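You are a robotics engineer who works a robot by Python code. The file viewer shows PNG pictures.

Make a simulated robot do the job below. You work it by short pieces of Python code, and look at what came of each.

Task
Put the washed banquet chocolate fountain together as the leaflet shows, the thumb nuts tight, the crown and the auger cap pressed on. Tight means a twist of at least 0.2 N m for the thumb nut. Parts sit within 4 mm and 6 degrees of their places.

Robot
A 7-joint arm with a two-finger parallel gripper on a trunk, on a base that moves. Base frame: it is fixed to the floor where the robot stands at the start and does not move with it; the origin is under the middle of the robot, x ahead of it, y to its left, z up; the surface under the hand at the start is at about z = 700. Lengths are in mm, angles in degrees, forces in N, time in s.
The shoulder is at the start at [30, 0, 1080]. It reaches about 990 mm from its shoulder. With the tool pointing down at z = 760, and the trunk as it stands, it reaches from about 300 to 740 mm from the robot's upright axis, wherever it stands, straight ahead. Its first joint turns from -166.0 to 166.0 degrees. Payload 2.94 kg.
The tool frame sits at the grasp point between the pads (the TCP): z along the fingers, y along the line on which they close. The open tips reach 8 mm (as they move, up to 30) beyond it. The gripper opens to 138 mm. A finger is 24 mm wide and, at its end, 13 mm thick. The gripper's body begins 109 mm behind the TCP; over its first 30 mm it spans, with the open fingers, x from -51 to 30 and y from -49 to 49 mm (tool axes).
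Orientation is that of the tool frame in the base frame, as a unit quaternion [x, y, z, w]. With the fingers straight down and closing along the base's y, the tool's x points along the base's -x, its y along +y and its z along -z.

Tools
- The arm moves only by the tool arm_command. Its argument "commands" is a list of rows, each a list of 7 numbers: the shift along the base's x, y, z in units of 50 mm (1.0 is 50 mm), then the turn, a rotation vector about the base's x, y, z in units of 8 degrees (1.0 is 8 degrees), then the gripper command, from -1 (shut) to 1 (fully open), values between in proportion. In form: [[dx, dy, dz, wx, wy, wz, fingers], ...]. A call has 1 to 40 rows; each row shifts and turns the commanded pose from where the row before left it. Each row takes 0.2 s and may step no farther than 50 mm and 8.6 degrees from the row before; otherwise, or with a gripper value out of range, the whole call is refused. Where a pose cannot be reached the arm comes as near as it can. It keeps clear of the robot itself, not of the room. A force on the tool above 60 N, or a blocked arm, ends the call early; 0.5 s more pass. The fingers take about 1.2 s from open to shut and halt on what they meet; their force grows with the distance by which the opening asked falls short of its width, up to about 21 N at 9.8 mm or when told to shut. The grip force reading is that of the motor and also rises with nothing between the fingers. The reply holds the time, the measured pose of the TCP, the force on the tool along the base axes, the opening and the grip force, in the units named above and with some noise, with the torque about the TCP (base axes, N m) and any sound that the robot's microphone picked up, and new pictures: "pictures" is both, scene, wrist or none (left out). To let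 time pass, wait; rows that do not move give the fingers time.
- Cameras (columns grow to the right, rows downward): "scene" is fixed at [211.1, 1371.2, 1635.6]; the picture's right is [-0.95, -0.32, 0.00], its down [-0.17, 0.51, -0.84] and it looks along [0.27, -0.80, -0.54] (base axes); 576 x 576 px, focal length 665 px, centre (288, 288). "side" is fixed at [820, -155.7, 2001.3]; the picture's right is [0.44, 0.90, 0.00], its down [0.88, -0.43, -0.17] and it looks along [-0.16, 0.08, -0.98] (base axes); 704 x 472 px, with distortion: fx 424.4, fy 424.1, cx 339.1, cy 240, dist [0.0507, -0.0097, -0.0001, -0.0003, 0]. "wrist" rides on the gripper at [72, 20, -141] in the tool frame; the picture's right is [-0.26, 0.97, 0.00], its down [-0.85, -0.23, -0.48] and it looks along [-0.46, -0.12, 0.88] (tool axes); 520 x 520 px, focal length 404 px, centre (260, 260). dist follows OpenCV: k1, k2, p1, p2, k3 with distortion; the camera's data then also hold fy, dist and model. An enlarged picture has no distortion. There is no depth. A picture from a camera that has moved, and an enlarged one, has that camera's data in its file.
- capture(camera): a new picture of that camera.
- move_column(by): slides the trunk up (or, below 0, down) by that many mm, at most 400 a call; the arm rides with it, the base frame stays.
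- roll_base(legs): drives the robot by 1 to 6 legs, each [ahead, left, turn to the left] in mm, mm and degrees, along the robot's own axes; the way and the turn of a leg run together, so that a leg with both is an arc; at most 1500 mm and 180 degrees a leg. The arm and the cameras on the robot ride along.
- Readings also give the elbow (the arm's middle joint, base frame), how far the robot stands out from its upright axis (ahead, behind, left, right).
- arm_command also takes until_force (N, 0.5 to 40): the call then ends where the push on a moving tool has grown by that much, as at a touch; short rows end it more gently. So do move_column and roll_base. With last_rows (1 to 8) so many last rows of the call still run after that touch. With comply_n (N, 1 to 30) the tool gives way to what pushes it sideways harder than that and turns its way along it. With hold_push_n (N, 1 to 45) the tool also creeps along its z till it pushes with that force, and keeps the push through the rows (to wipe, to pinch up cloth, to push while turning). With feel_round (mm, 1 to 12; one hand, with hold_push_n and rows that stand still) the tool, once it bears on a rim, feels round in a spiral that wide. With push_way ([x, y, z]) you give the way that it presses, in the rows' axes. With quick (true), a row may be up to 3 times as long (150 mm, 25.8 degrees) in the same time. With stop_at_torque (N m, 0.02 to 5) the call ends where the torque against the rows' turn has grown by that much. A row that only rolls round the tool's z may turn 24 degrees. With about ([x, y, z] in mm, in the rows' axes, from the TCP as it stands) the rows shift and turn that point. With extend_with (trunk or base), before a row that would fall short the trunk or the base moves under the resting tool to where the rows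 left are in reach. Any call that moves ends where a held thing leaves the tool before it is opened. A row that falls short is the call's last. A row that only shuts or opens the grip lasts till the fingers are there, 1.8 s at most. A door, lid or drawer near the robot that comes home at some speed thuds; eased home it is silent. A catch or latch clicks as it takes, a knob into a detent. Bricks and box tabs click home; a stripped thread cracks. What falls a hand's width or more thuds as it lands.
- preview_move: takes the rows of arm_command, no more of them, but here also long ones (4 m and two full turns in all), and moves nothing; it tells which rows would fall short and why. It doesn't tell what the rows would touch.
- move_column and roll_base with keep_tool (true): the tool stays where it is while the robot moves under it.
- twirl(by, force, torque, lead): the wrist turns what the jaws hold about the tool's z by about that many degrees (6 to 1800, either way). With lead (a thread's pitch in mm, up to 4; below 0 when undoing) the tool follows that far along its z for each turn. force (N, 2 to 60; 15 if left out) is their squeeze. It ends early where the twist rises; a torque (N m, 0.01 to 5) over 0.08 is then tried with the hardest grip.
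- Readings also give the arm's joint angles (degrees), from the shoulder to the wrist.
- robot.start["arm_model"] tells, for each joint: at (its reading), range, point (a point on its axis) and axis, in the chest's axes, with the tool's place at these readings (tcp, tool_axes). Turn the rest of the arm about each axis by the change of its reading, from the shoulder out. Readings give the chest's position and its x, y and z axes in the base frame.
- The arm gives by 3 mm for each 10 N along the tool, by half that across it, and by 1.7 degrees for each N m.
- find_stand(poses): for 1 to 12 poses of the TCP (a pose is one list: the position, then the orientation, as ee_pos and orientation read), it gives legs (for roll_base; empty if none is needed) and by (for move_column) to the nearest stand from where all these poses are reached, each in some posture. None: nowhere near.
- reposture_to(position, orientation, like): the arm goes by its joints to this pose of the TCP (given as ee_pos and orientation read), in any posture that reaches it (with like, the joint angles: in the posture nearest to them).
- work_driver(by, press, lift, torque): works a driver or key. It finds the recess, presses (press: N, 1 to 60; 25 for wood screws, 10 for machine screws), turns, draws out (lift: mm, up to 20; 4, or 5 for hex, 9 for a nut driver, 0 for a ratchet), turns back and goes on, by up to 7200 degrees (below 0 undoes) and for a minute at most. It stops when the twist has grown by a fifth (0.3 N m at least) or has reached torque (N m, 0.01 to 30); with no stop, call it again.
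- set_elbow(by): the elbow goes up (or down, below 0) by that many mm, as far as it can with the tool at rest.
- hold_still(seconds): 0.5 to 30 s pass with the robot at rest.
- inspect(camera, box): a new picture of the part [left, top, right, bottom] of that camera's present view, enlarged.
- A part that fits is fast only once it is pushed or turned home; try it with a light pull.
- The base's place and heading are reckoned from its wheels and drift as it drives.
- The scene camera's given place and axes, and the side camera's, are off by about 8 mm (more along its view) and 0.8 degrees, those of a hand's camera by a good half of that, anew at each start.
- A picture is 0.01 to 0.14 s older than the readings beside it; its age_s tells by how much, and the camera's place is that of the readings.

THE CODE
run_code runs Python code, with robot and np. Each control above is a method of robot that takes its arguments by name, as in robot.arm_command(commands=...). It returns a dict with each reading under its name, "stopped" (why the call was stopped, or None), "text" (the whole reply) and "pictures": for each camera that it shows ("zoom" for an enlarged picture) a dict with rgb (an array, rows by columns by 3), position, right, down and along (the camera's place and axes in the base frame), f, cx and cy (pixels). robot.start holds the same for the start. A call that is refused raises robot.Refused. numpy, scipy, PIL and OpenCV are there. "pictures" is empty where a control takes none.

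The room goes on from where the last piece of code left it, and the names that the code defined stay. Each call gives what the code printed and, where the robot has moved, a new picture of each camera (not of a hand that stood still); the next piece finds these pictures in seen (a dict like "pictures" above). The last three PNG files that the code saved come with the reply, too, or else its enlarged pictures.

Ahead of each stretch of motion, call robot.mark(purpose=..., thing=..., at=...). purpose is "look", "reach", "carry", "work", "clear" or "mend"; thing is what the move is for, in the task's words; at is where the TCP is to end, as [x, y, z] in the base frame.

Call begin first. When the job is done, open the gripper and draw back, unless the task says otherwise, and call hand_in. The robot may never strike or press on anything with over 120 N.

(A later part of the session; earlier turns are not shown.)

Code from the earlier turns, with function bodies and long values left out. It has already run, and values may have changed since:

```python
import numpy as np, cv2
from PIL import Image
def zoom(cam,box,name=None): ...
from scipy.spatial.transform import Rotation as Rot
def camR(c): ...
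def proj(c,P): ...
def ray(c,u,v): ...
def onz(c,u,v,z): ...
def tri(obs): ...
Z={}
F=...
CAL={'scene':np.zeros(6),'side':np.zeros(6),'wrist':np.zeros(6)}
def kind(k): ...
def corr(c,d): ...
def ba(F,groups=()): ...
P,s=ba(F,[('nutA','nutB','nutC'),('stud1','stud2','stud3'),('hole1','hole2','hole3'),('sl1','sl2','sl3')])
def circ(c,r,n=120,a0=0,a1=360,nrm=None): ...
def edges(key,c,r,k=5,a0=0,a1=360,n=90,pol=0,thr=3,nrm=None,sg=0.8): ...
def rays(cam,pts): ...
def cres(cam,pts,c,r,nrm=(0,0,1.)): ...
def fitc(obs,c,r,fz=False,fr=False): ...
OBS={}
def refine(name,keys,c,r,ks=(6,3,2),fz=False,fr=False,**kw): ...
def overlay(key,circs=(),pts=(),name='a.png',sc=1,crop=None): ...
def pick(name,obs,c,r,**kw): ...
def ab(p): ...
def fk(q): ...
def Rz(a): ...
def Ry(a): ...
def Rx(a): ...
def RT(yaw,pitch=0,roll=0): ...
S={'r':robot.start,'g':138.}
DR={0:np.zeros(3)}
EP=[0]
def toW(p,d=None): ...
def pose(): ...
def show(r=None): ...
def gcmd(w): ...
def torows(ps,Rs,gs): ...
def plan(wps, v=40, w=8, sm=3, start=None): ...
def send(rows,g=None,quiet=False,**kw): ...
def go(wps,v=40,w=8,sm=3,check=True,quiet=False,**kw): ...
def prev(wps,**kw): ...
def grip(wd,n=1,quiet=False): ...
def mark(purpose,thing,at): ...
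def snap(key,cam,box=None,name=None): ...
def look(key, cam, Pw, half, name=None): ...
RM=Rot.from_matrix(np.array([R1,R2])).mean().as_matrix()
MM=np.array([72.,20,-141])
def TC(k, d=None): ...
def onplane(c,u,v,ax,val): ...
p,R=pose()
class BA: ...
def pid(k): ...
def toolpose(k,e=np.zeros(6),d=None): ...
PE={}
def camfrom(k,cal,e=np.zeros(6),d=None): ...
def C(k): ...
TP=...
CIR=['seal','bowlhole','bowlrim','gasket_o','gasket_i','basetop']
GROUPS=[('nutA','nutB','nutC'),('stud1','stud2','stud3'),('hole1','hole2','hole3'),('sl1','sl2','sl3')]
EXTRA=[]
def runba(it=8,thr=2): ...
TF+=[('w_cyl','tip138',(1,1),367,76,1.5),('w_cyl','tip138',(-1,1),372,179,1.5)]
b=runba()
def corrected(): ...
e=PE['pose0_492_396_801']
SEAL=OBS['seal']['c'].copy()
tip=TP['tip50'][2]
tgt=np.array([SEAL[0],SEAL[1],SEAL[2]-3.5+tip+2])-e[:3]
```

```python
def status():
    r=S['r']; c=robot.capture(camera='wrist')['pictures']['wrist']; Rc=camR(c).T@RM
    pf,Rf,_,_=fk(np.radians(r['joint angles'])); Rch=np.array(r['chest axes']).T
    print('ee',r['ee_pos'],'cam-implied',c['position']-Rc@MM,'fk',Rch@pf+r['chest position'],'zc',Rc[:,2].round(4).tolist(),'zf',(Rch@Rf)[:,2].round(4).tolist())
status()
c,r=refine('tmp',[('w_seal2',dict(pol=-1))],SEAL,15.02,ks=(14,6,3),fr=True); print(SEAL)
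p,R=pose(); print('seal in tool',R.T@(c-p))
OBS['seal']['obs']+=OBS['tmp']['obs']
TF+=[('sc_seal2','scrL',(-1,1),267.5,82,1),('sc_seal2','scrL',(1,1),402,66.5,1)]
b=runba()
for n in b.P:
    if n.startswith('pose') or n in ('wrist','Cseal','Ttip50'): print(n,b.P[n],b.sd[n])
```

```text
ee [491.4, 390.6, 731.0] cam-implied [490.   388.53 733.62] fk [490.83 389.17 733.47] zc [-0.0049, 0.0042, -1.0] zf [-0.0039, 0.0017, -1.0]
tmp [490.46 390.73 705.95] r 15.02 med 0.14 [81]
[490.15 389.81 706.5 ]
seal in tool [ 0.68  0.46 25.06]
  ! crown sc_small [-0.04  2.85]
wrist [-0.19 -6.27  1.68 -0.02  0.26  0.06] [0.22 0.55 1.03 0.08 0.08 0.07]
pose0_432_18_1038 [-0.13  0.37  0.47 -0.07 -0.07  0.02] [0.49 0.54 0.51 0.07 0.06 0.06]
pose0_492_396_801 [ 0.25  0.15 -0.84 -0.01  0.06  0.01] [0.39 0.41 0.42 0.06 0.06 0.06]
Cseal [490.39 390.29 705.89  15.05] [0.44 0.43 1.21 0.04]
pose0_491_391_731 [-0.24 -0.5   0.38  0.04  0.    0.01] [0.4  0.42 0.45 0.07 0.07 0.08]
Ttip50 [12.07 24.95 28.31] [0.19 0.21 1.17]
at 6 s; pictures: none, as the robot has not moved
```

```python
LOG=[]
def fuse():
    r=S['r']
    if 'fused' in r: return r['fused']
    c=robot.capture(camera='wrist')['pictures']['wrist']; Rc=camR(c).T@RM; pc=c['position']-Rc@MM
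    pf,Rf,_,_=fk(np.radians(r['joint angles'])); Rch=np.array(r['chest axes']).T; pf=Rch@pf+r['chest position']; Rf=Rch@Rf
    Re=Rot.from_quat(r['orientation']).as_matrix(); pe=np.array(r['ee_pos'])
    p=(pe+pc+pf)/3; R=Rot.from_matrix(np.array([Re,Rc,Rf])).mean().as_matrix()
    r['fused']=(p,R); LOG.append(dict(t=r['time'],ee=pe,cam=pc,fk=pf,cmd=S['cmd'].copy(),Re=Re,Rc=Rc,Rf=Rf,Rcmd=S['Rcmd'].copy())); return p,R
def pose():
    p,R=fuse(); return toW(p),Rz(DR[EP[0]][2])@R
S['cmd']=np.array([490.8,389.4,732.7]); S['Rcmd']=RT(30)
def send(rows,g=None,quiet=False,**kw):
    for i in range(0,len(rows),40):
        r=robot.arm_command(commands=rows[i:i+40],pictures='none',**kw); S['r']=r
        for row in rows[i:i+40]:
            S['cmd']=S['cmd']+50*np.array(row[:3]); S['Rcmd']=Rot.from_rotvec(np.radians(8*np.array(row[3:6]))).as_matrix()@S['Rcmd']
        if r['stopped']: break
    if g is not None: S['g']=g
    if not quiet: show()
    return r
def snap(key,cam,box=None,name=None):
    z=dict(robot.inspect(camera=cam,box=[int(b) for b in box])['pictures']['zoom']) if box is not None else dict(robot.capture(camera=cam)['pictures'][cam])
    p,R=fuse(); z['ep']=EP[0]; z['ee']=(p.copy(),Rot.from_matrix(R).as_quat(),S['r']['gripper_width']); Z[key]=z
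    if name: Image.fromarray(z['rgb']).save(name)
    return z
def logshow(n=3):
    for l in LOG[-n:]: print(l['t'],'cmd',l['cmd'],'ee',l['ee']-l['cmd'],'cam',l['cam']-l['cmd'],'fk',l['fk']-l['cmd'],'rot',*[np.degrees(Rot.from_matrix(l[k]@l['Rcmd'].T).as_rotvec()) for k in ('Re','Rc','Rf')])
pose()
grip(20)
AX=np.array([*OBS['basetop']['c'][:2],0.])
mark('carry','shaft seal',[AX[0],AX[1],839])
p,R=pose()
go([(p+[0,-3,40],None,None,25),([515,300,880],RT(36)),([AX[0],AX[1],886],RT(45))],v=40)
look('w_base1','wrist',AX+[0,0,815],95,'a.png'); look('w_shaft1','wrist',AX+[0,0,840],30,'b.png'); look('sc_shaft1','scene',AX+[0,0,880],60,'c.png')
logshow()
```

```text
t 7.0 tcp [490.25 388.26 734.43] z [-0.003, 0.002, -1.0] yaw 30.1 F [-0.2, 0.0, 0.5] T [0.03, -0.02, 0.01] w 30.0 gf 18.6 q [-34.4, 60.9, 9.5, 74.1, -11.3, 46.0, 16.8] stop None
    ['mean force: [-0.11, -0.1, 0.09]', "joints allow a turn about the tool's z of: [190.0, -210.0]"]
t 9.7 tcp [557.67 149.56 884.84] z [-0.001, -0.001, -1.0] yaw 44.9 F [0.8, 0.1, -0.1] T [0.0, 0.03, -0.03] w 30.0 gf 18.7 q [-6.0, 39.0, 14.1, 89.0, -11.0, 53.5, -21.3] stop None
    ["joints allow a turn about the tool's z of: [240.0, -180.0]"]
6.2 cmd [490.8 389.4 732.7] ee [ 0.6  1.2 -1.7] cam [-0.8  -0.87  0.92] fk [ 0.03 -0.23  0.77] rot [0.16 0.28 0.13] [ 0.24  0.28 -0.11] [0.1  0.22 0.16]
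7.0 cmd [490.8 389.4 732.7] ee [ 0.  -1.3  1.5] cam [-1.58 -1.67  1.22] fk [-0.07 -0.45  2.48] rot [0.08 0.14 0.13] [0.14 0.26 0.  ] [0.08 0.2  0.17]
9.7 cmd [559.01 150.14 884.27] ee [-1.61  0.26  0.43] cam [-0.99 -1.29 -0.36] fk [-1.41 -0.7   1.67] rot [0.05 0.22 0.02] [ 0.01  0.28 -0.09] [-0.01  0.35  0.06]
at 10 s; pictures: scene, wrist, side, a.png, b.png, c.png
```

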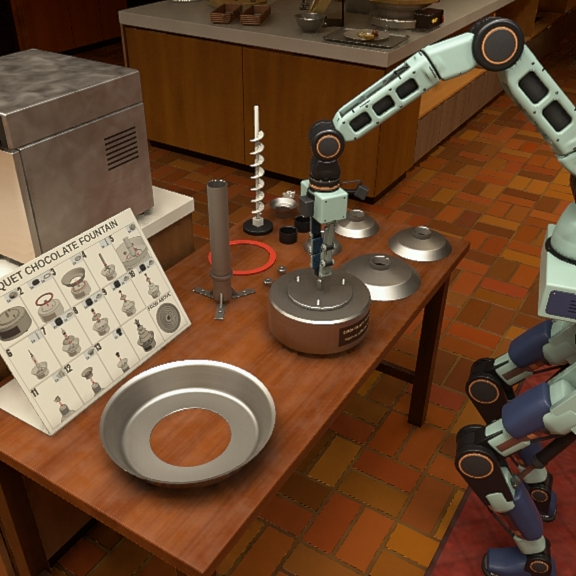

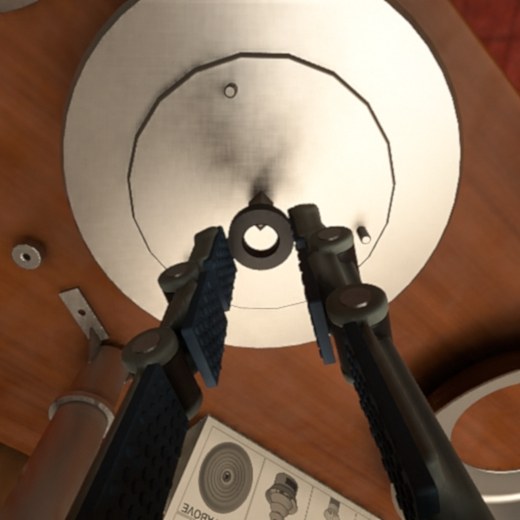

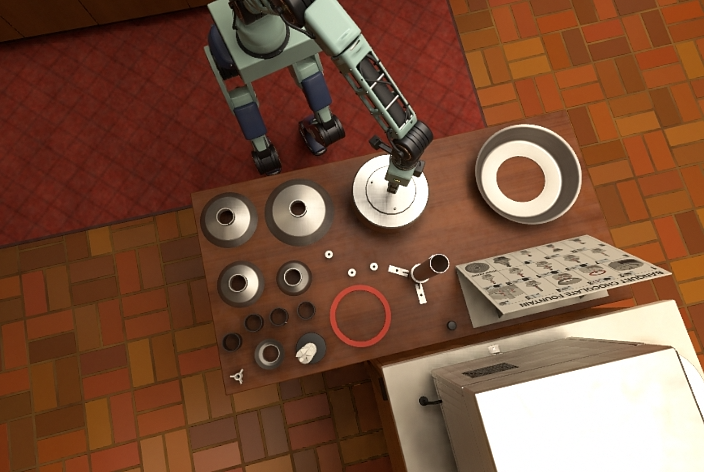

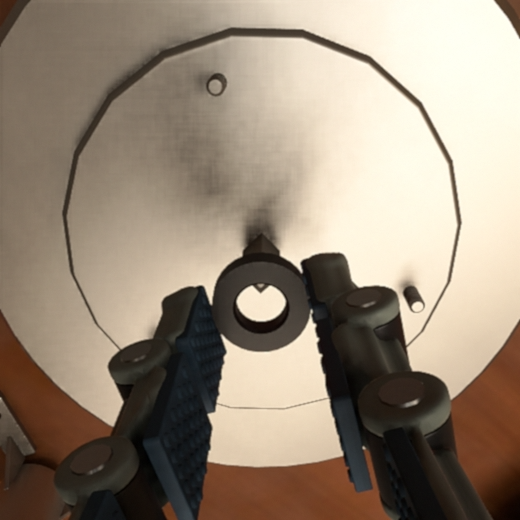

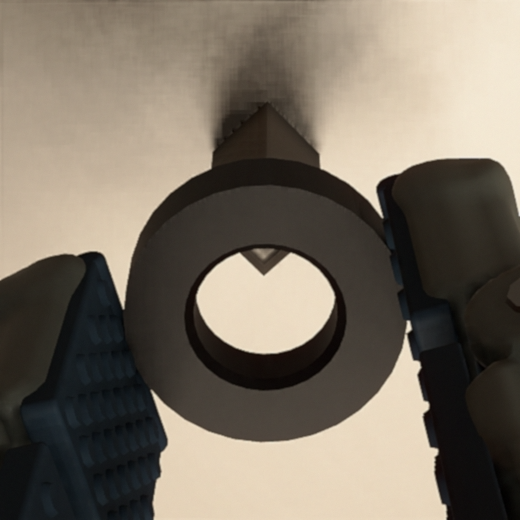

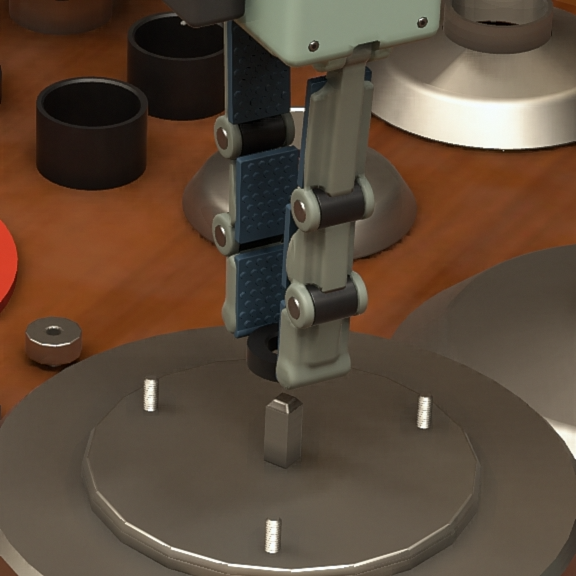

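```python
F['stud1']+=[('w_base1',216,87.5),('sc_shaft1',425,398)]; F['stud3']+=[('w_base1',418.5,306),('sc_shaft1',273,520.5)]; F['stud2']+=[('sc_shaft1',151,380)]
F['shaft']+=[('sc_shaft1',286,398)]
TF+=[('sc_shaft1','scrL',(-1,1),313.5,46,1),('sc_shaft1','scrL',(1,1),421.5,22,1)]
snap('w_all1','wrist')
cc,rr=refine('tmp',[('w_all1',dict(pol=-1))],OBS['basetop']['c'],111.3,ks=(3,2),fz=True); OBS['basetop']['obs']+=OBS['tmp']['obs']
F['nutC']+=[('w_all1',25.5,256.5)]; F['hole1']+=[('w_all1',82,312.5)]
EXTRA.append(('studc',['Pstud1','Pstud2','Pstud3','Pshaft','Cbasetop'],lambda a,b,c,s,C_:np.r_[((a+b+c)/3-s)[:2],(C_[:3]-s)[:2]]/.15))
b=runba()
for n in b.P:
    if n.startswith('pose') or n in ('wrist','Pshaft','Pstud1','Pstud2','Pstud3','Cbasetop','Ttip50'): print(n,b.P[n],b.sd[n])
def inhand(key,c,r,ks=(14,6,3),fr=True,fz=False,**kw):
    # circle held in the hand, level in the world; returns centre in the tool frame
    p,R=toolpose(key,PE.get(pid(key),np.zeros(6)))
    cc,rr=refine('tmp',[(key,kw)],p+R@np.array(c,float),r,ks=ks,fr=fr,fz=fz); return R.T@(cc-p),cc
t,cw=inhand('w_shaft1',[0.7,0,25],8.55,pol=1,a0=-150,a1=-30) if False else (None,None)
t,cw=inhand('w_shaft1',[0.7,0,25.5],15.03,pol=1,a0=-30,a1=90); print(t)
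p,R=toolpose('w_shaft1',PE[pid('w_shaft1')])
t2,cw2=inhand('w_shaft1',t,8.55,ks=(6,3),pol=1,a0=-30,a1=90,thr=1,fz=True); print(t2)
overlay('w_shaft1',circs=[(cw,15.03),(cw,8.55),(cw-[0,0,7.5],7.5)],pts=[P['shaft']])
print(P['shaft']-cw)
```

```text
tmp [557.69 149.37 798.71] r 111.72 med 0.12 [65]
  ! crown sc_small [-0.06  3.06]
wrist [-0.14 -6.27  1.74 -0.02  0.28  0.05] [0.21 0.54 1.01 0.07 0.08 0.07]
pose0_432_18_1038 [-0.32  0.48  0.54 -0.06 -0.06  0.01] [0.44 0.48 0.47 0.06 0.06 0.06]
pose0_558_150_885 [ 0.5  -0.08 -0.25 -0.01  0.   -0.  ] [0.37 0.38 0.37 0.07 0.06 0.07]
Pshaft [557.97 149.25 833.48] [0.41 0.41 1.2 ]
Pstud1 [514.35 107.82 819.06] [0.43 0.44 1.17]
Pstud2 [615.61 132.08 819.1 ] [0.49 0.51 1.17]
Pstud3 [544.06 207.95 819.11] [0.41 0.44 1.17]
pose0_492_396_801 [ 0.09  0.13 -0.76 -0.    0.06  0.01] [0.37 0.39 0.38 0.06 0.05 0.06]
pose0_491_391_731 [-0.39 -0.52  0.49  0.04 -0.01  0.01] [0.38 0.4  0.43 0.07 0.07 0.08]
Cbasetop [558.03 149.15 799.01 111.43] [0.41 0.4  1.16 0.19]
Ttip50 [12.06 24.95 28.3 ] [0.19 0.2  1.16]
tmp [558.26 149.25 856.85] r 15.03 med 0.12 [87]
[ 0.06 -0.24 27.74]
tmp [558.29 149.25 856.85] r 8.55 med 0.09 [90]
[ 0.05 -0.26 27.74]
[ -0.29  -0.   -23.37]
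at 10 s; pictures: a.png
```

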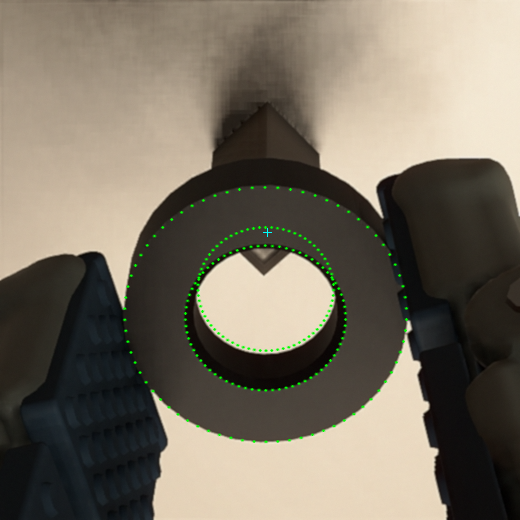

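```python
def rel(d,step=5,**kw):
    d=np.array(d,float); n=max(1,int(np.ceil(np.linalg.norm(d)/step))); dd=Rz(-DR[EP[0]][2])@d/n/50
    return send([[float(dd[0]),float(dd[1]),float(dd[2]),0,0,0,gcmd(S['g'])]]*n,**kw)
rel([-0.3,0,-47],until_force=4)
look('w_t','wrist',AX+[0,0,812],30,'a.png'); look('sc_t','scene',AX+[0,0,830],60,'b.png')
t,cw=inhand('w_t',t,15.03,pol=1); print(t)
```

```text
t 12.4 tcp [557.99 149.11 841.82] z [-0.002, -0.001, -1.0] yaw 44.9 F [-0.4, 0.8, 0.2] T [0.01, -0.02, 0.0] w 30.0 gf 18.5 q [-6.6, 42.9, 13.2, 90.0, -12.0, 48.6, -20.6] stop stopped in row 10: the force on the tool changed by as much as was asked; the commanded pose now lies on the row's line, as far along as the tool got
    ["joints allow a turn about the tool's z of: [240.0, -180.0]", "stopped in row 10: the force on the tool changed by as much as was asked; the commanded pose now lies on the row's line, as far along as the tool got"]
tmp [557.71 148.65 814.86] r 15.03 med 0.12 [40]
[ 0.47 -0.13 26.97]
at 12 s; pictures: scene, wrist, side, a.png, b.png
```

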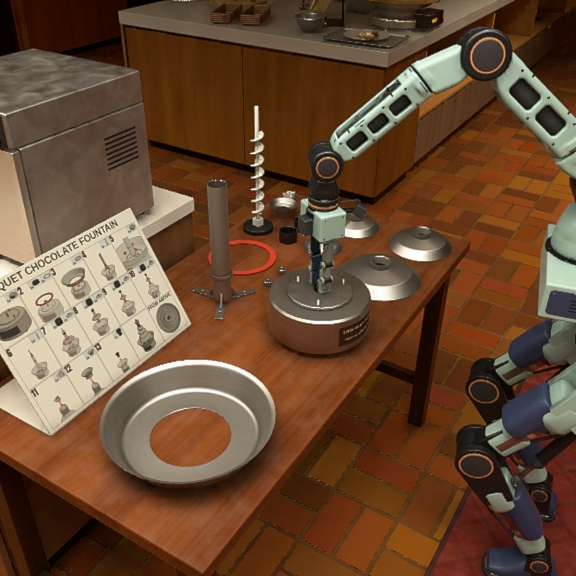

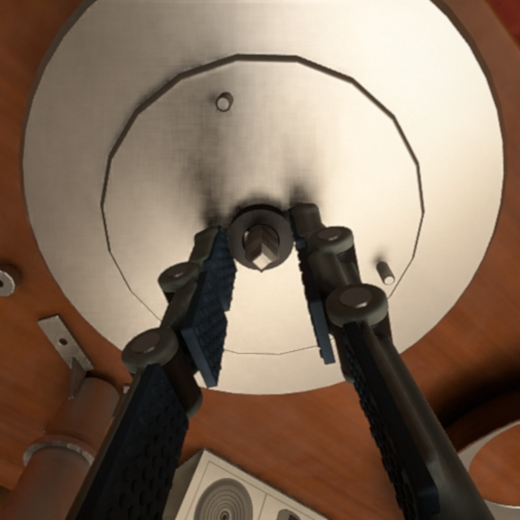

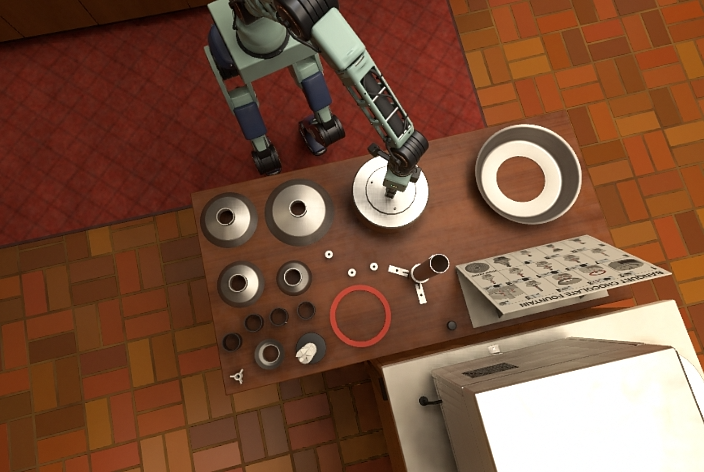

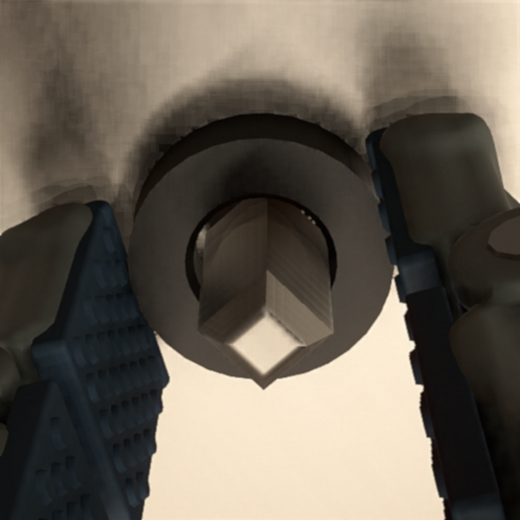

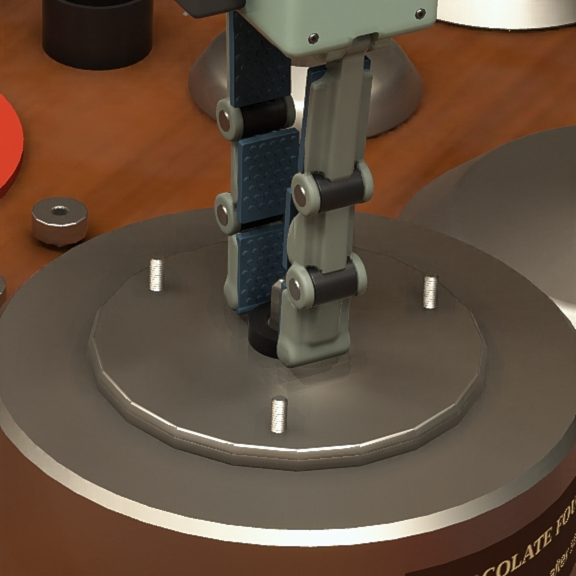

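```python
cs=[onz(C('w_t'),u,v,P['shaft'][2]) for u,v in [(265,311),(304,348),(264,376),(228,347)]]
cs=np.array(cs); print(cs,cs.mean(0)); d1=cs[2]-cs[0]; d2=cs[1]-cs[3]
print('diag az',np.degrees(np.arctan2(d1[1],d1[0])),np.degrees(np.arctan2(d2[1],d2[0])),np.linalg.norm(d1),np.linalg.norm(d2))
p,R=pose()
mark('clear','shaft seal',p+[0,0,70])
grip(40,quiet=True)
go([(p+[0,0,70],None,38)],v=30)
look('w_base2','wrist',AX+[0,0,815],95,'a.png')
mark('reach','red gasket',[783,-34,732])
r=robot.roll_base(legs=[[75,44,0]]); S['r']=r; EP[0]=1; DR[1]=np.zeros(3); show(); print(r['robot x, y, heading'],r['chest position'],r['chest axes'])
look('w_base3','wrist',AX+[0,0,815],120,'b.png'); p,R=pose(); look('sc_e1','scene',p+[0,0,80],130,'c.png')
```

```text
[[554.3  147.25 833.48]
 [556.02 152.87 833.48]
 [560.95 150.95 833.48]
 [559.82 146.02 833.48]] [557.77 149.27 833.48]
diag az 29.09341217078626 119.09065182947062 7.61194228778537 7.829560926825274
t 14.9 tcp [557.98 149.38 912.43] z [0.001, -0.001, -1.0] yaw 44.9 F [-0.2, 0.4, 0.3] T [-0.03, 0.01, -0.02] w 37.8 gf 0.2 q [-5.8, 36.8, 14.4, 87.9, -10.4, 56.6, -21.7] stop None
    ["joints allow a turn about the tool's z of: [240.0, -180.0]"]
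t 16.2 tcp [632.03 193.3  910.65] z [0.001, -0.001, -1.0] yaw 44.9 F [0.1, -0.2, 0.0] T [0.01, 0.04, 0.0] w 37.8 gf 0.0 q [-5.9, 36.8, 14.4, 87.9, -10.4, 56.5, -21.7] stop None
[73.9, 43.5, 0.1] [73.9, 43.4, 1078.7] [[1.0, 0.0006, -0.0001], [-0.0006, 1.0, -0.0001], [0.0001, 0.0001, 1.0]]
at 16 s; pictures: scene, wrist, side, a.png, b.png, c.png
```

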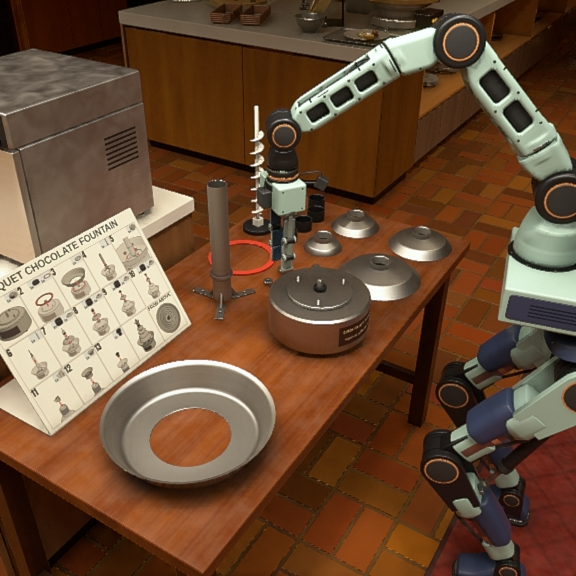

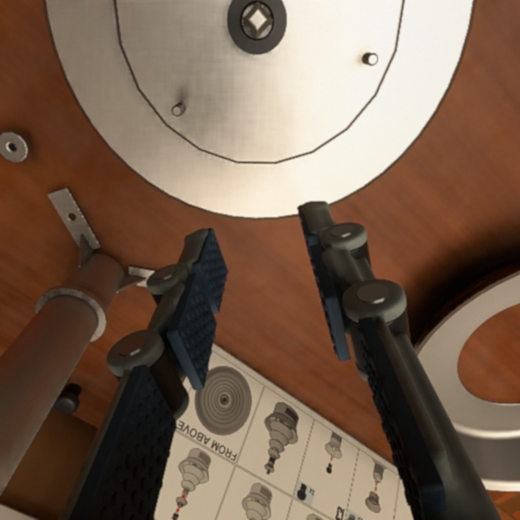

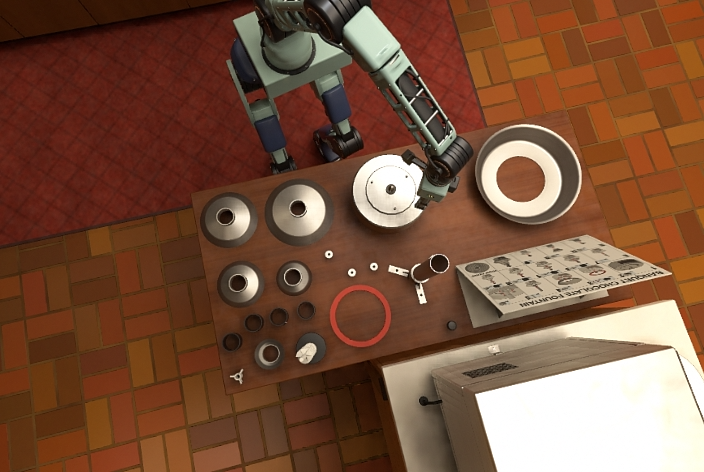

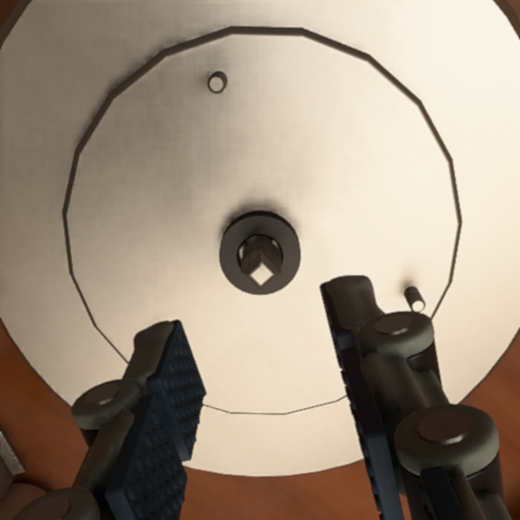

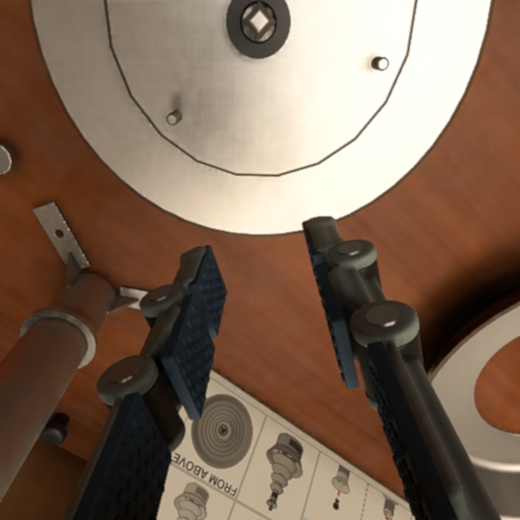

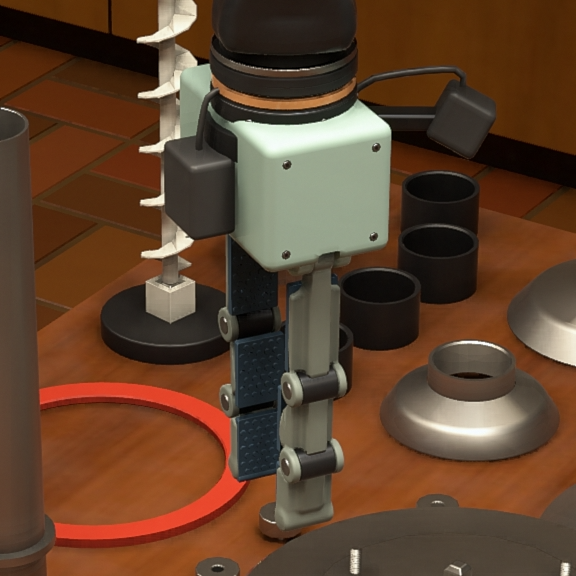

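```python
F['stud1']+=[('w_base2',217,84.5)]; F['stud3']+=[('w_base2',418.5,305),('w_base3',382.5,63),('sc_e1',510,551)]; F['stud3']=F['stud3'][:-1]
F['stud2']+=[('w_base3',173,118.5)]; F['shaft']+=[('w_base2',261.5,274),('w_base3',259.5,20),('w_t',265.5,345.5)]; F['hole1']+=[('w_base3',60,233.5)]
TF+=[('sc_e1','scrU',(-1,1),286.5,164.5,1),('sc_e1','scrU',(1,1),376,147.5,1),('sc_e1','scrL',(-1,1),286,254.5,1),('sc_e1','scrL',(1,1),373.5,236.5,1)]
cc,rr=refine('tmp',[('w_base3',dict(pol=-1,a0=-70,a1=130))],OBS['basetop']['c'],111.5,ks=(8,3,2),fz=True,fr=True); OBS['basetop']['obs']+=OBS['tmp']['obs']
b=runba()
for n in b.P:
    if n.startswith('dr') or n in ('wrist','Pshaft','Cgasket_o','Cgasket_i','Phole1','Cbowlhole'): print(n,b.P[n],b.sd[n])
G=OBS['gasket_o']['c'].copy()
def az(a): return np.array([np.cos(np.radians(a)),np.sin(np.radians(a)),0])
gp=G+84.3*az(140); gp[2]=775
wp=[([gp[0]-25,gp[1]+25,830],RT(49),34),(gp,RT(50),32,25)]
prev(wp+[(gp-[0,0,44],None,None)])
go(wp)
look('w_g1','wrist',gp-[0,0,70],150,'a.png'); look('sc_g1','scene',gp-[0,0,30],110,'b.png')
```

```text
tmp [556.14 147.7  799.01] r 111.50 med 0.21 [81]
  ! crown sc_small [-0.06  3.1 ]
wrist [-0.07 -6.26  1.87 -0.03  0.31  0.04] [0.2  0.54 1.01 0.07 0.07 0.07]
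dr0 [-0.  0.  0.] [0. 0. 0.]
Pshaft [557.73 149.13 833.37] [0.34 0.32 1.17]
dr1 [ 1.29  1.24 -0.18] [0.7  0.71 0.18]
Phole1 [774.18  73.66 703.25] [0.71 0.65 1.28]
Cbowlhole [684.61 563.69 700.81  76.61] [0.62 0.64 1.21 0.15]
Cgasket_o [847.62 -88.94 704.54  92.29] [0.82 0.76 1.3  0.18]
Cgasket_i [847.72 -88.76 703.76  76.34] [0.82 0.76 1.29 0.16]
13 rows: every row is in reach
t 18.9 tcp [782.97 -34.15 774.16] z [0.001, -0.002, -1.0] yaw 49.8 F [0.4, -0.6, 0.2] T [-0.04, 0.03, -0.04] w 32.9 gf 0.2 q [11.2, 71.4, 12.3, 44.4, -12.9, 65.1, -51.7] stop None
    ["joints allow a turn about the tool's z of: [240.0, -130.0]"]
at 19 s; pictures: scene, wrist, side, a.png, b.png
```

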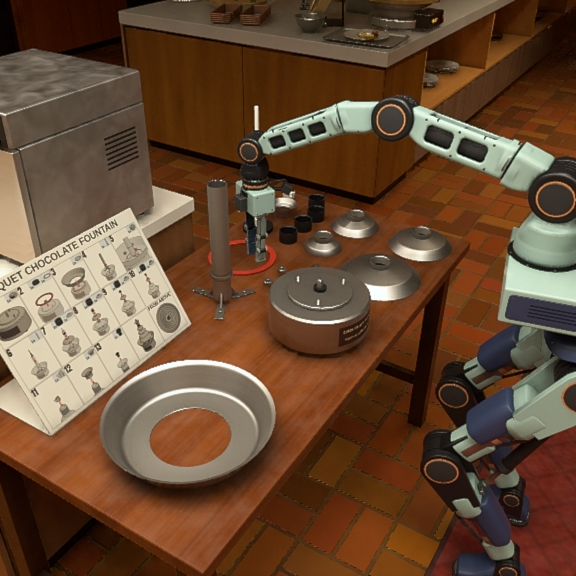

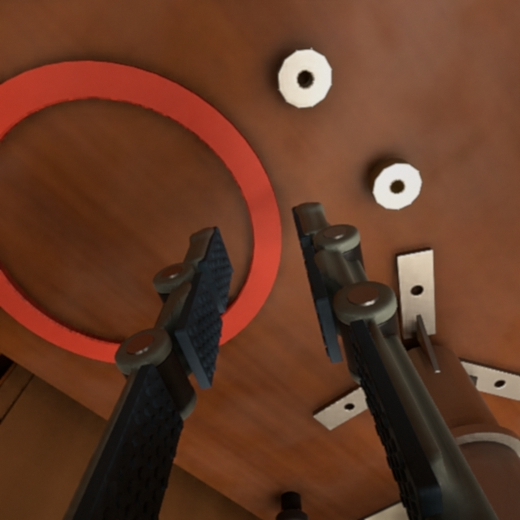

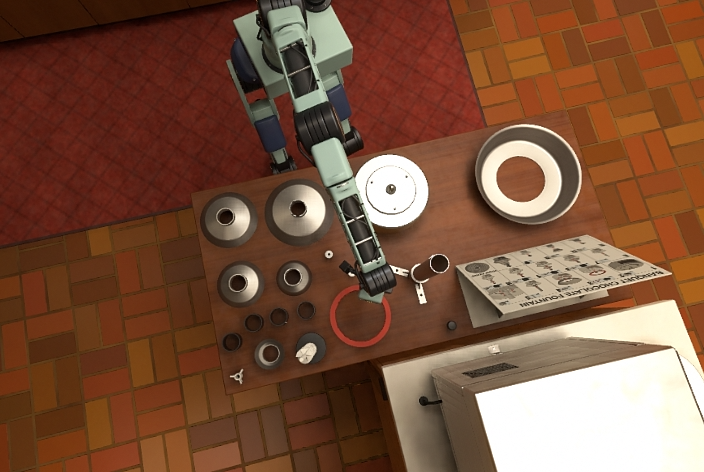

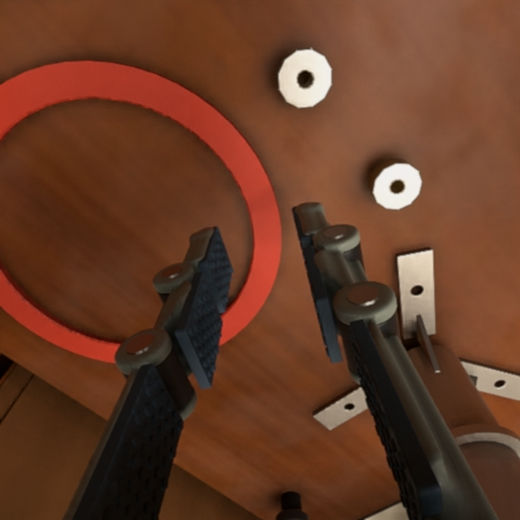

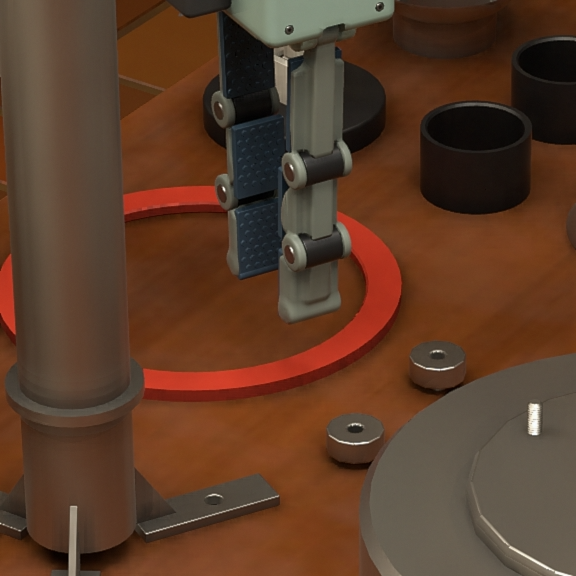

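```python
look('w_nB','wrist',P['nutB'],20); look('w_nC','wrist',P['nutC'],20)
look('w_h1','wrist',P['hole1'],20); look('w_h2','wrist',P['hole2'],20); look('w_h3','wrist',P['hole3'],20)
def addpt(n,key,r,ks=(14,6,3),**kw):
    cc,rr=refine('tmp',[(key,kw)],P[n],r,ks=ks,fz=True); uv=proj(C(key),cc)[0]
    F[n]=[o for o in F[n] if o[0]!=key]+[(key,uv[0],uv[1])]; return cc,rr
ims=[]
for n,k,r in [('nutB','w_nB',12),('nutC','w_nC',12),('hole1','w_h1',3.6),('hole2','w_h2',3.6),('hole3','w_h3',3.6)]:
    cc,rr=addpt(n,k,r,pol=-1 if r>5 else 1); ims.append(overlay(k,[(cc,rr)],name=None))
look('w_cap0','wrist',[990,142,712],25); ims.append(Z['w_cap0']['rgb'])
Image.fromarray(np.vstack([np.hstack(ims[:3]),np.hstack(ims[3:])])).save('a.png')
F['nutB']+=[('sc_g1',437,355)]; F['nutC']+=[('sc_g1',355,429)]; F['hole1']+=[('sc_g1',214,499)]
TF+=[('sc_g1','scrL',(-1,1),289.5,29.5,1),('sc_g1','scrL',(1,1),379.5,7,1)]
cc,rr=refine('tmp',[('w_g1',dict(pol=-1,a0=150,a1=230))],G,92.3,ks=(4,2),fz=True,fr=True); OBS['gasket_o']['obs']+=OBS['tmp']['obs']
b=runba()
for n in b.P:
    if n.startswith('dr') or n in ('wrist','Pshaft','Cgasket_o','Cgasket_i','Phole1','Phole2','Phole3','PnutA','PnutB','PnutC',pid('w_g1'),'Ttip50'): print(n,b.P[n],b.sd[n])
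```

```text
tmp [719.08 -54.84 712.12] r 11.68 med 1.16 [76]
tmp [732.06  14.18 712.14] r 11.71 med 0.91 [81]
tmp [773.34  73.66 703.25] r 4.03 med 0.30 [90]
tmp [872.93 105.6  703.27] r 3.97 med 0.26 [90]
tmp [795.59 175.89 703.25] r 3.92 med 0.34 [90]
tmp [846.4  -89.15 704.54] r 92.30 med 0.07 [90]
  ! crown sc_small [-0.06  3.19]
wrist [-0.05 -6.24  1.95 -0.03  0.32  0.02] [0.19 0.53 1.   0.06 0.07 0.06]
PnutA [638.27 -93.99 712.41] [0.65 0.62 1.2 ]
dr0 [-0.  0.  0.] [0. 0. 0.]
PnutB [720.04 -54.82 712.4 ] [0.59 0.56 1.2 ]
pose1_782_-35_774 [ 0.27 -0.05 -0.17  0.   -0.03  0.02] [0.48 0.49 0.39 0.07 0.06 0.07]
dr1 [ 1.58  1.11 -0.09] [0.6  0.61 0.09]
PnutC [732.87  14.04 712.4 ] [0.55 0.52 1.19]
Pshaft [557.69 149.14 833.42] [0.33 0.31 1.16]
Phole1 [773.94  73.43 703.58] [0.56 0.53 1.19]
Phole2 [873.23 105.46 703.6 ] [0.68 0.64 1.2 ]
Phole3 [795.96 175.4  703.58] [0.58 0.62 1.2 ]
Cgasket_o [847.28 -88.81 704.7   92.22] [0.74 0.69 1.24 0.16]
Cgasket_i [847.39 -88.63 703.91  76.28] [0.74 0.69 1.23 0.14]
Ttip50 [12.04 24.93 28.28] [0.19 0.2  1.16]
at 19 s; pictures: a.png
```

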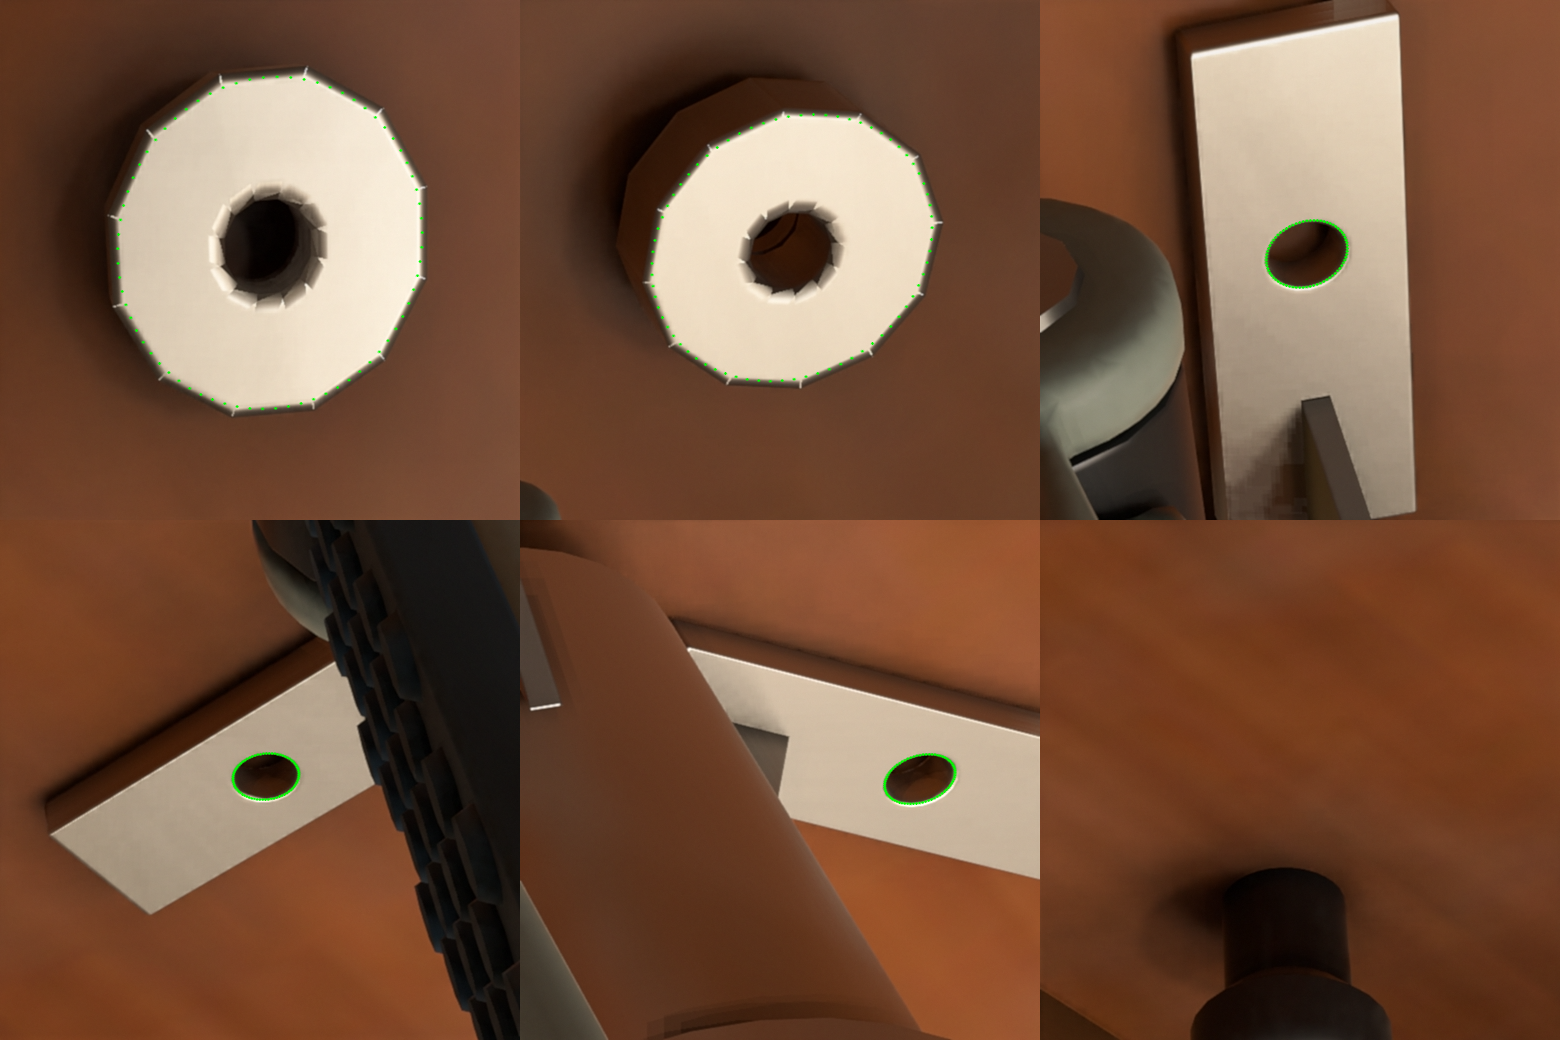

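```python
G=OBS['gasket_o']['c'].copy(); gp=G+84.3*az(140); gp[2]=731.5
def here(key):
    return toolpose(key,PE.get(pid(key),np.zeros(6)))
go([(gp+[0,0,8],RT(50),30),(gp,None,30,5)],v=25,sm=2)
look('sc_t','scene',gp-[0,0,25],40,'a.png')
if S['r']['contact_force'][2]<3: grip(6)
look('sc_t2','scene',gp-[0,0,25],40,'b.png'); look('w_t2','wrist',gp-[0,0,28],35,'c.png')
```

```text
t 19.9 tcp [783.3  -34.96 732.44] z [0.002, -0.002, -1.0] yaw 50.0 F [0.2, -0.4, -1.6] T [-0.01, -0.01, -0.01] w 30.2 gf 0.0 q [11.0, 75.5, 11.9, 43.0, -13.1, 62.3, -51.9] stop None
    ["joints allow a turn about the tool's z of: [240.0, -130.0]"]
t 20.6 tcp [783.15 -35.04 732.3 ] z [0.002, -0.002, -1.0] yaw 50.0 F [0.5, 0.8, 0.2] T [-0.01, -0.04, -0.02] w 12.9 gf 12.4 q [11.0, 75.5, 11.9, 43.1, -13.2, 62.2, -51.8] stop None
    ['mean force: [-0.33, -0.18, -0.13]', "joints allow a turn about the tool's z of: [240.0, -130.0]"]
at 21 s; pictures: scene, wrist, side, a.png, b.png, c.png
```

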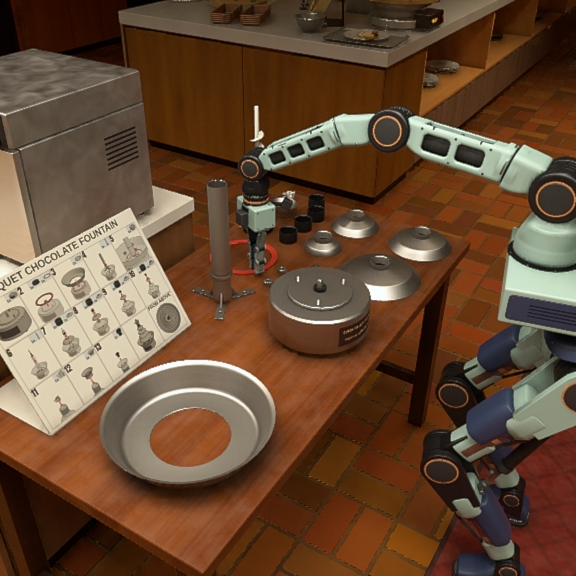

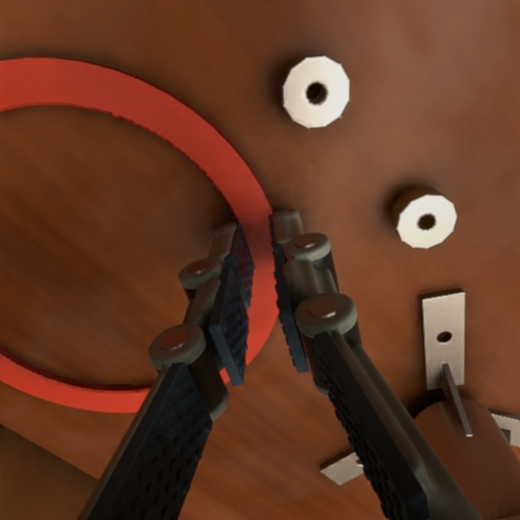

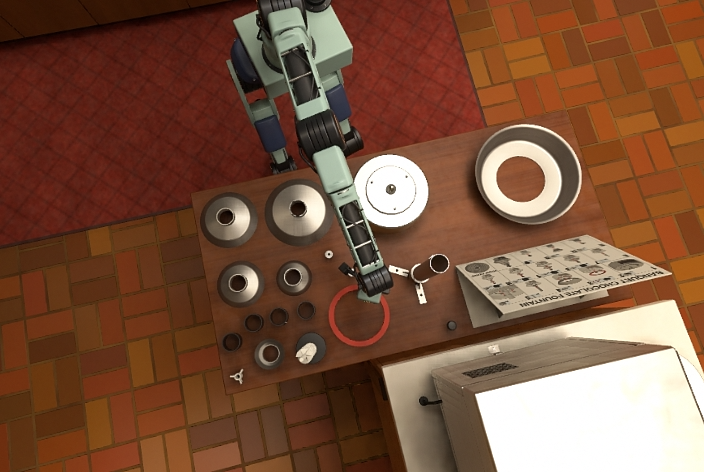

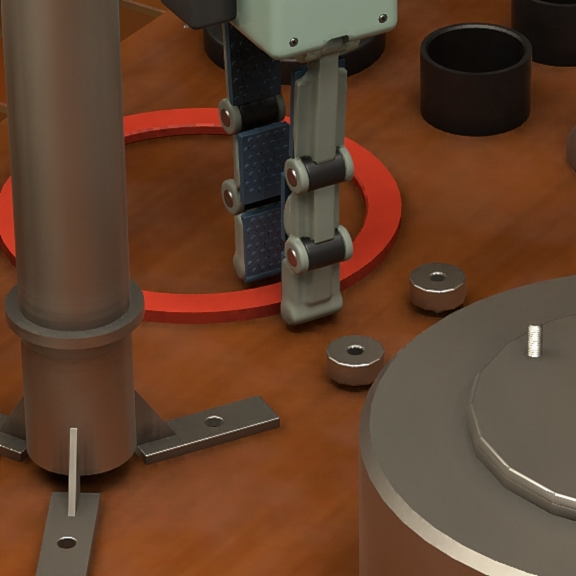

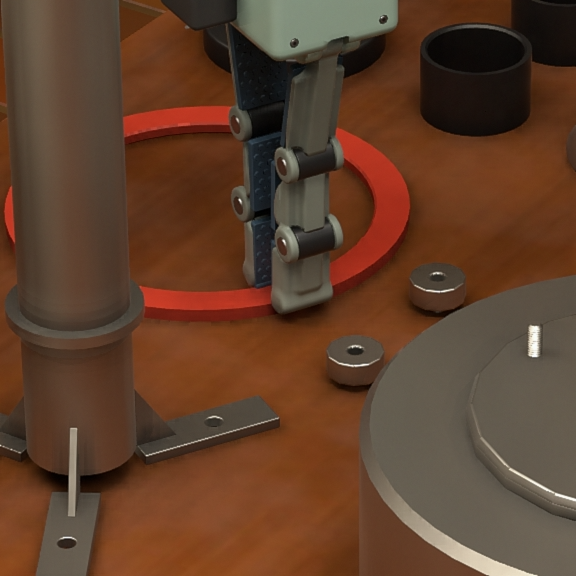

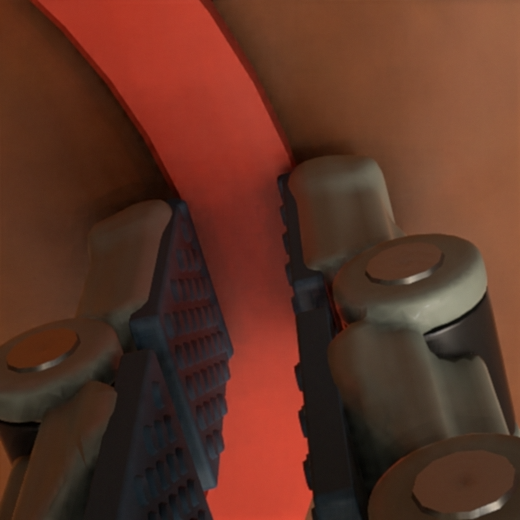

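```python
c=TC('w_t2'); p,R=here('w_t2')
print(onplane(c,186,203,0,12),onplane(c,233,352,0,-12),onplane(c,278,179,0,12))
print('pins',onplane(c,43,350,0,13.4),onplane(c,405,263,0,13.4),onplane(c,463,480,0,13.7))
snap('w_g2','wrist')
co,ro=refine('tmp',[('w_g2',dict(pol=-1,a0=155,a1=225)),('w_g2',dict(pol=-1,a0=0,a1=50)),('sc_t2',dict(a0=190,a1=310,pol=-1))],G+[-1,-2,0],92.2,ks=(10,5,2),fr=True)
print(R.T@(co-p), p)
overlay('w_t2',[(co,92.2),(co,76.3),(co-[0,0,4],76.3)],name='a.png'); overlay('sc_t2',[(co,92.2),(co,76.3)],name='b.png')
```

```text
[12.   -5.91 24.87] [-12.    -6.33  27.02] [12.    6.35 25.21]
pins [ 13.4  -19.79  -9.71] [13.4  19.88 -9.56] [ 13.7   20.71 -49.32]
tmp [844.6  -91.64 705.05] r 92.20 med 0.14 [87, 76, 68]
[  3.8  -83.37  27.5 ] [783.15 -35.04 732.3 ]
at 21 s; pictures: a.png, b.png
```

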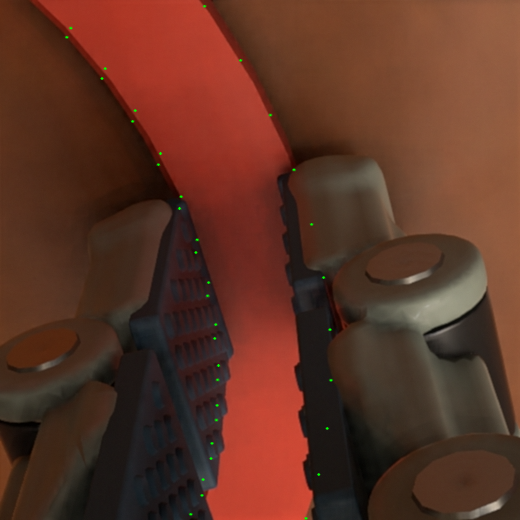

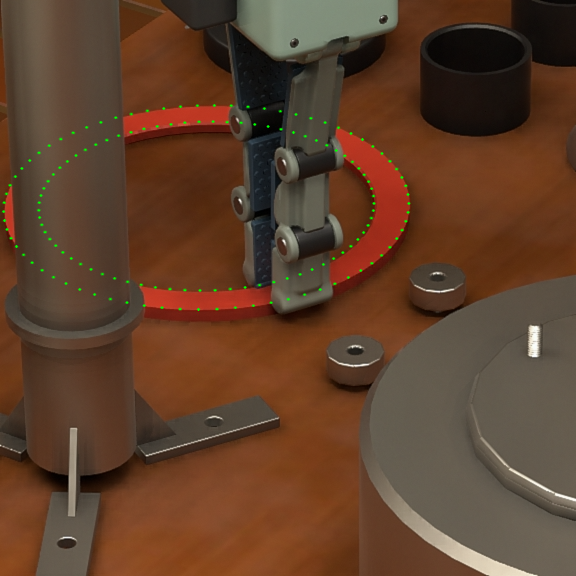

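```python
def go(wps,v=40,w=8,sm=3,quiet=False,settle=1,**kw):
    rows,g=plan(wps,v,w,sm)
    rows+= [[0,0,0,0,0,0,rows[-1][6]]]*settle
    return send(rows,g,quiet,**kw)
mark('mend','red gasket',p+[0,0,-3])
grip(23,quiet=True)
d=R@np.array([3.0,0.8,0])
rel([d[0],d[1],-2],step=2.5,quiet=True)
rel([0,0,-3],step=1,until_force=2)
grip(4)
look('w_t2','wrist',gp-[0,0,28],35,'c.png'); snap('w_g2','wrist'); look('sc_t2','scene',gp-[0,0,25],40)
p,R=here('w_t2')
co,ro=refine('tmp',[('w_g2',dict(pol=-1,a0=155,a1=225)),('w_g2',dict(pol=-1,a0=0,a1=50)),('sc_t2',dict(a0=190,a1=310,pol=-1))],co,92.2,ks=(10,5,2),fr=True)
print(R.T@(co-p), p)
```

```text
t 23.1 tcp [781.24 -37.87 728.91] z [0.002, -0.002, -1.0] yaw 49.9 F [1.3, 0.2, 0.4] T [0.01, -0.02, 0.0] w 23.3 gf 0.0 q [11.3, 75.4, 11.9, 43.9, -13.2, 61.5, -51.9] stop stopped in row 3: the force on the tool changed by as much as was asked; the commanded pose now lies on the row's line, as far along as the tool got
    ["joints allow a turn about the tool's z of: [240.0, -130.0]", "stopped in row 3: the force on the tool changed by as much as was asked; the commanded pose now lies on the row's line, as far along as the tool got"]
t 23.9 tcp [779.64 -37.02 728.71] z [0.002, -0.002, -1.0] yaw 49.9 F [-0.3, 0.2, 0.5] T [-0.01, -0.02, -0.01] w 13.4 gf 18.9 q [11.3, 75.2, 11.9, 44.4, -13.2, 61.2, -51.8] stop None
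    ['mean force: [-0.14, -0.01, 0.06]', "joints allow a turn about the tool's z of: [240.0, -130.0]"]
tmp [843.32 -90.51 704.91] r 92.20 med 0.13 [87, 70, 68]
[ -0.03 -83.09  24.03] [779.64 -37.02 728.71]
at 24 s; pictures: scene, wrist, side, c.png
```

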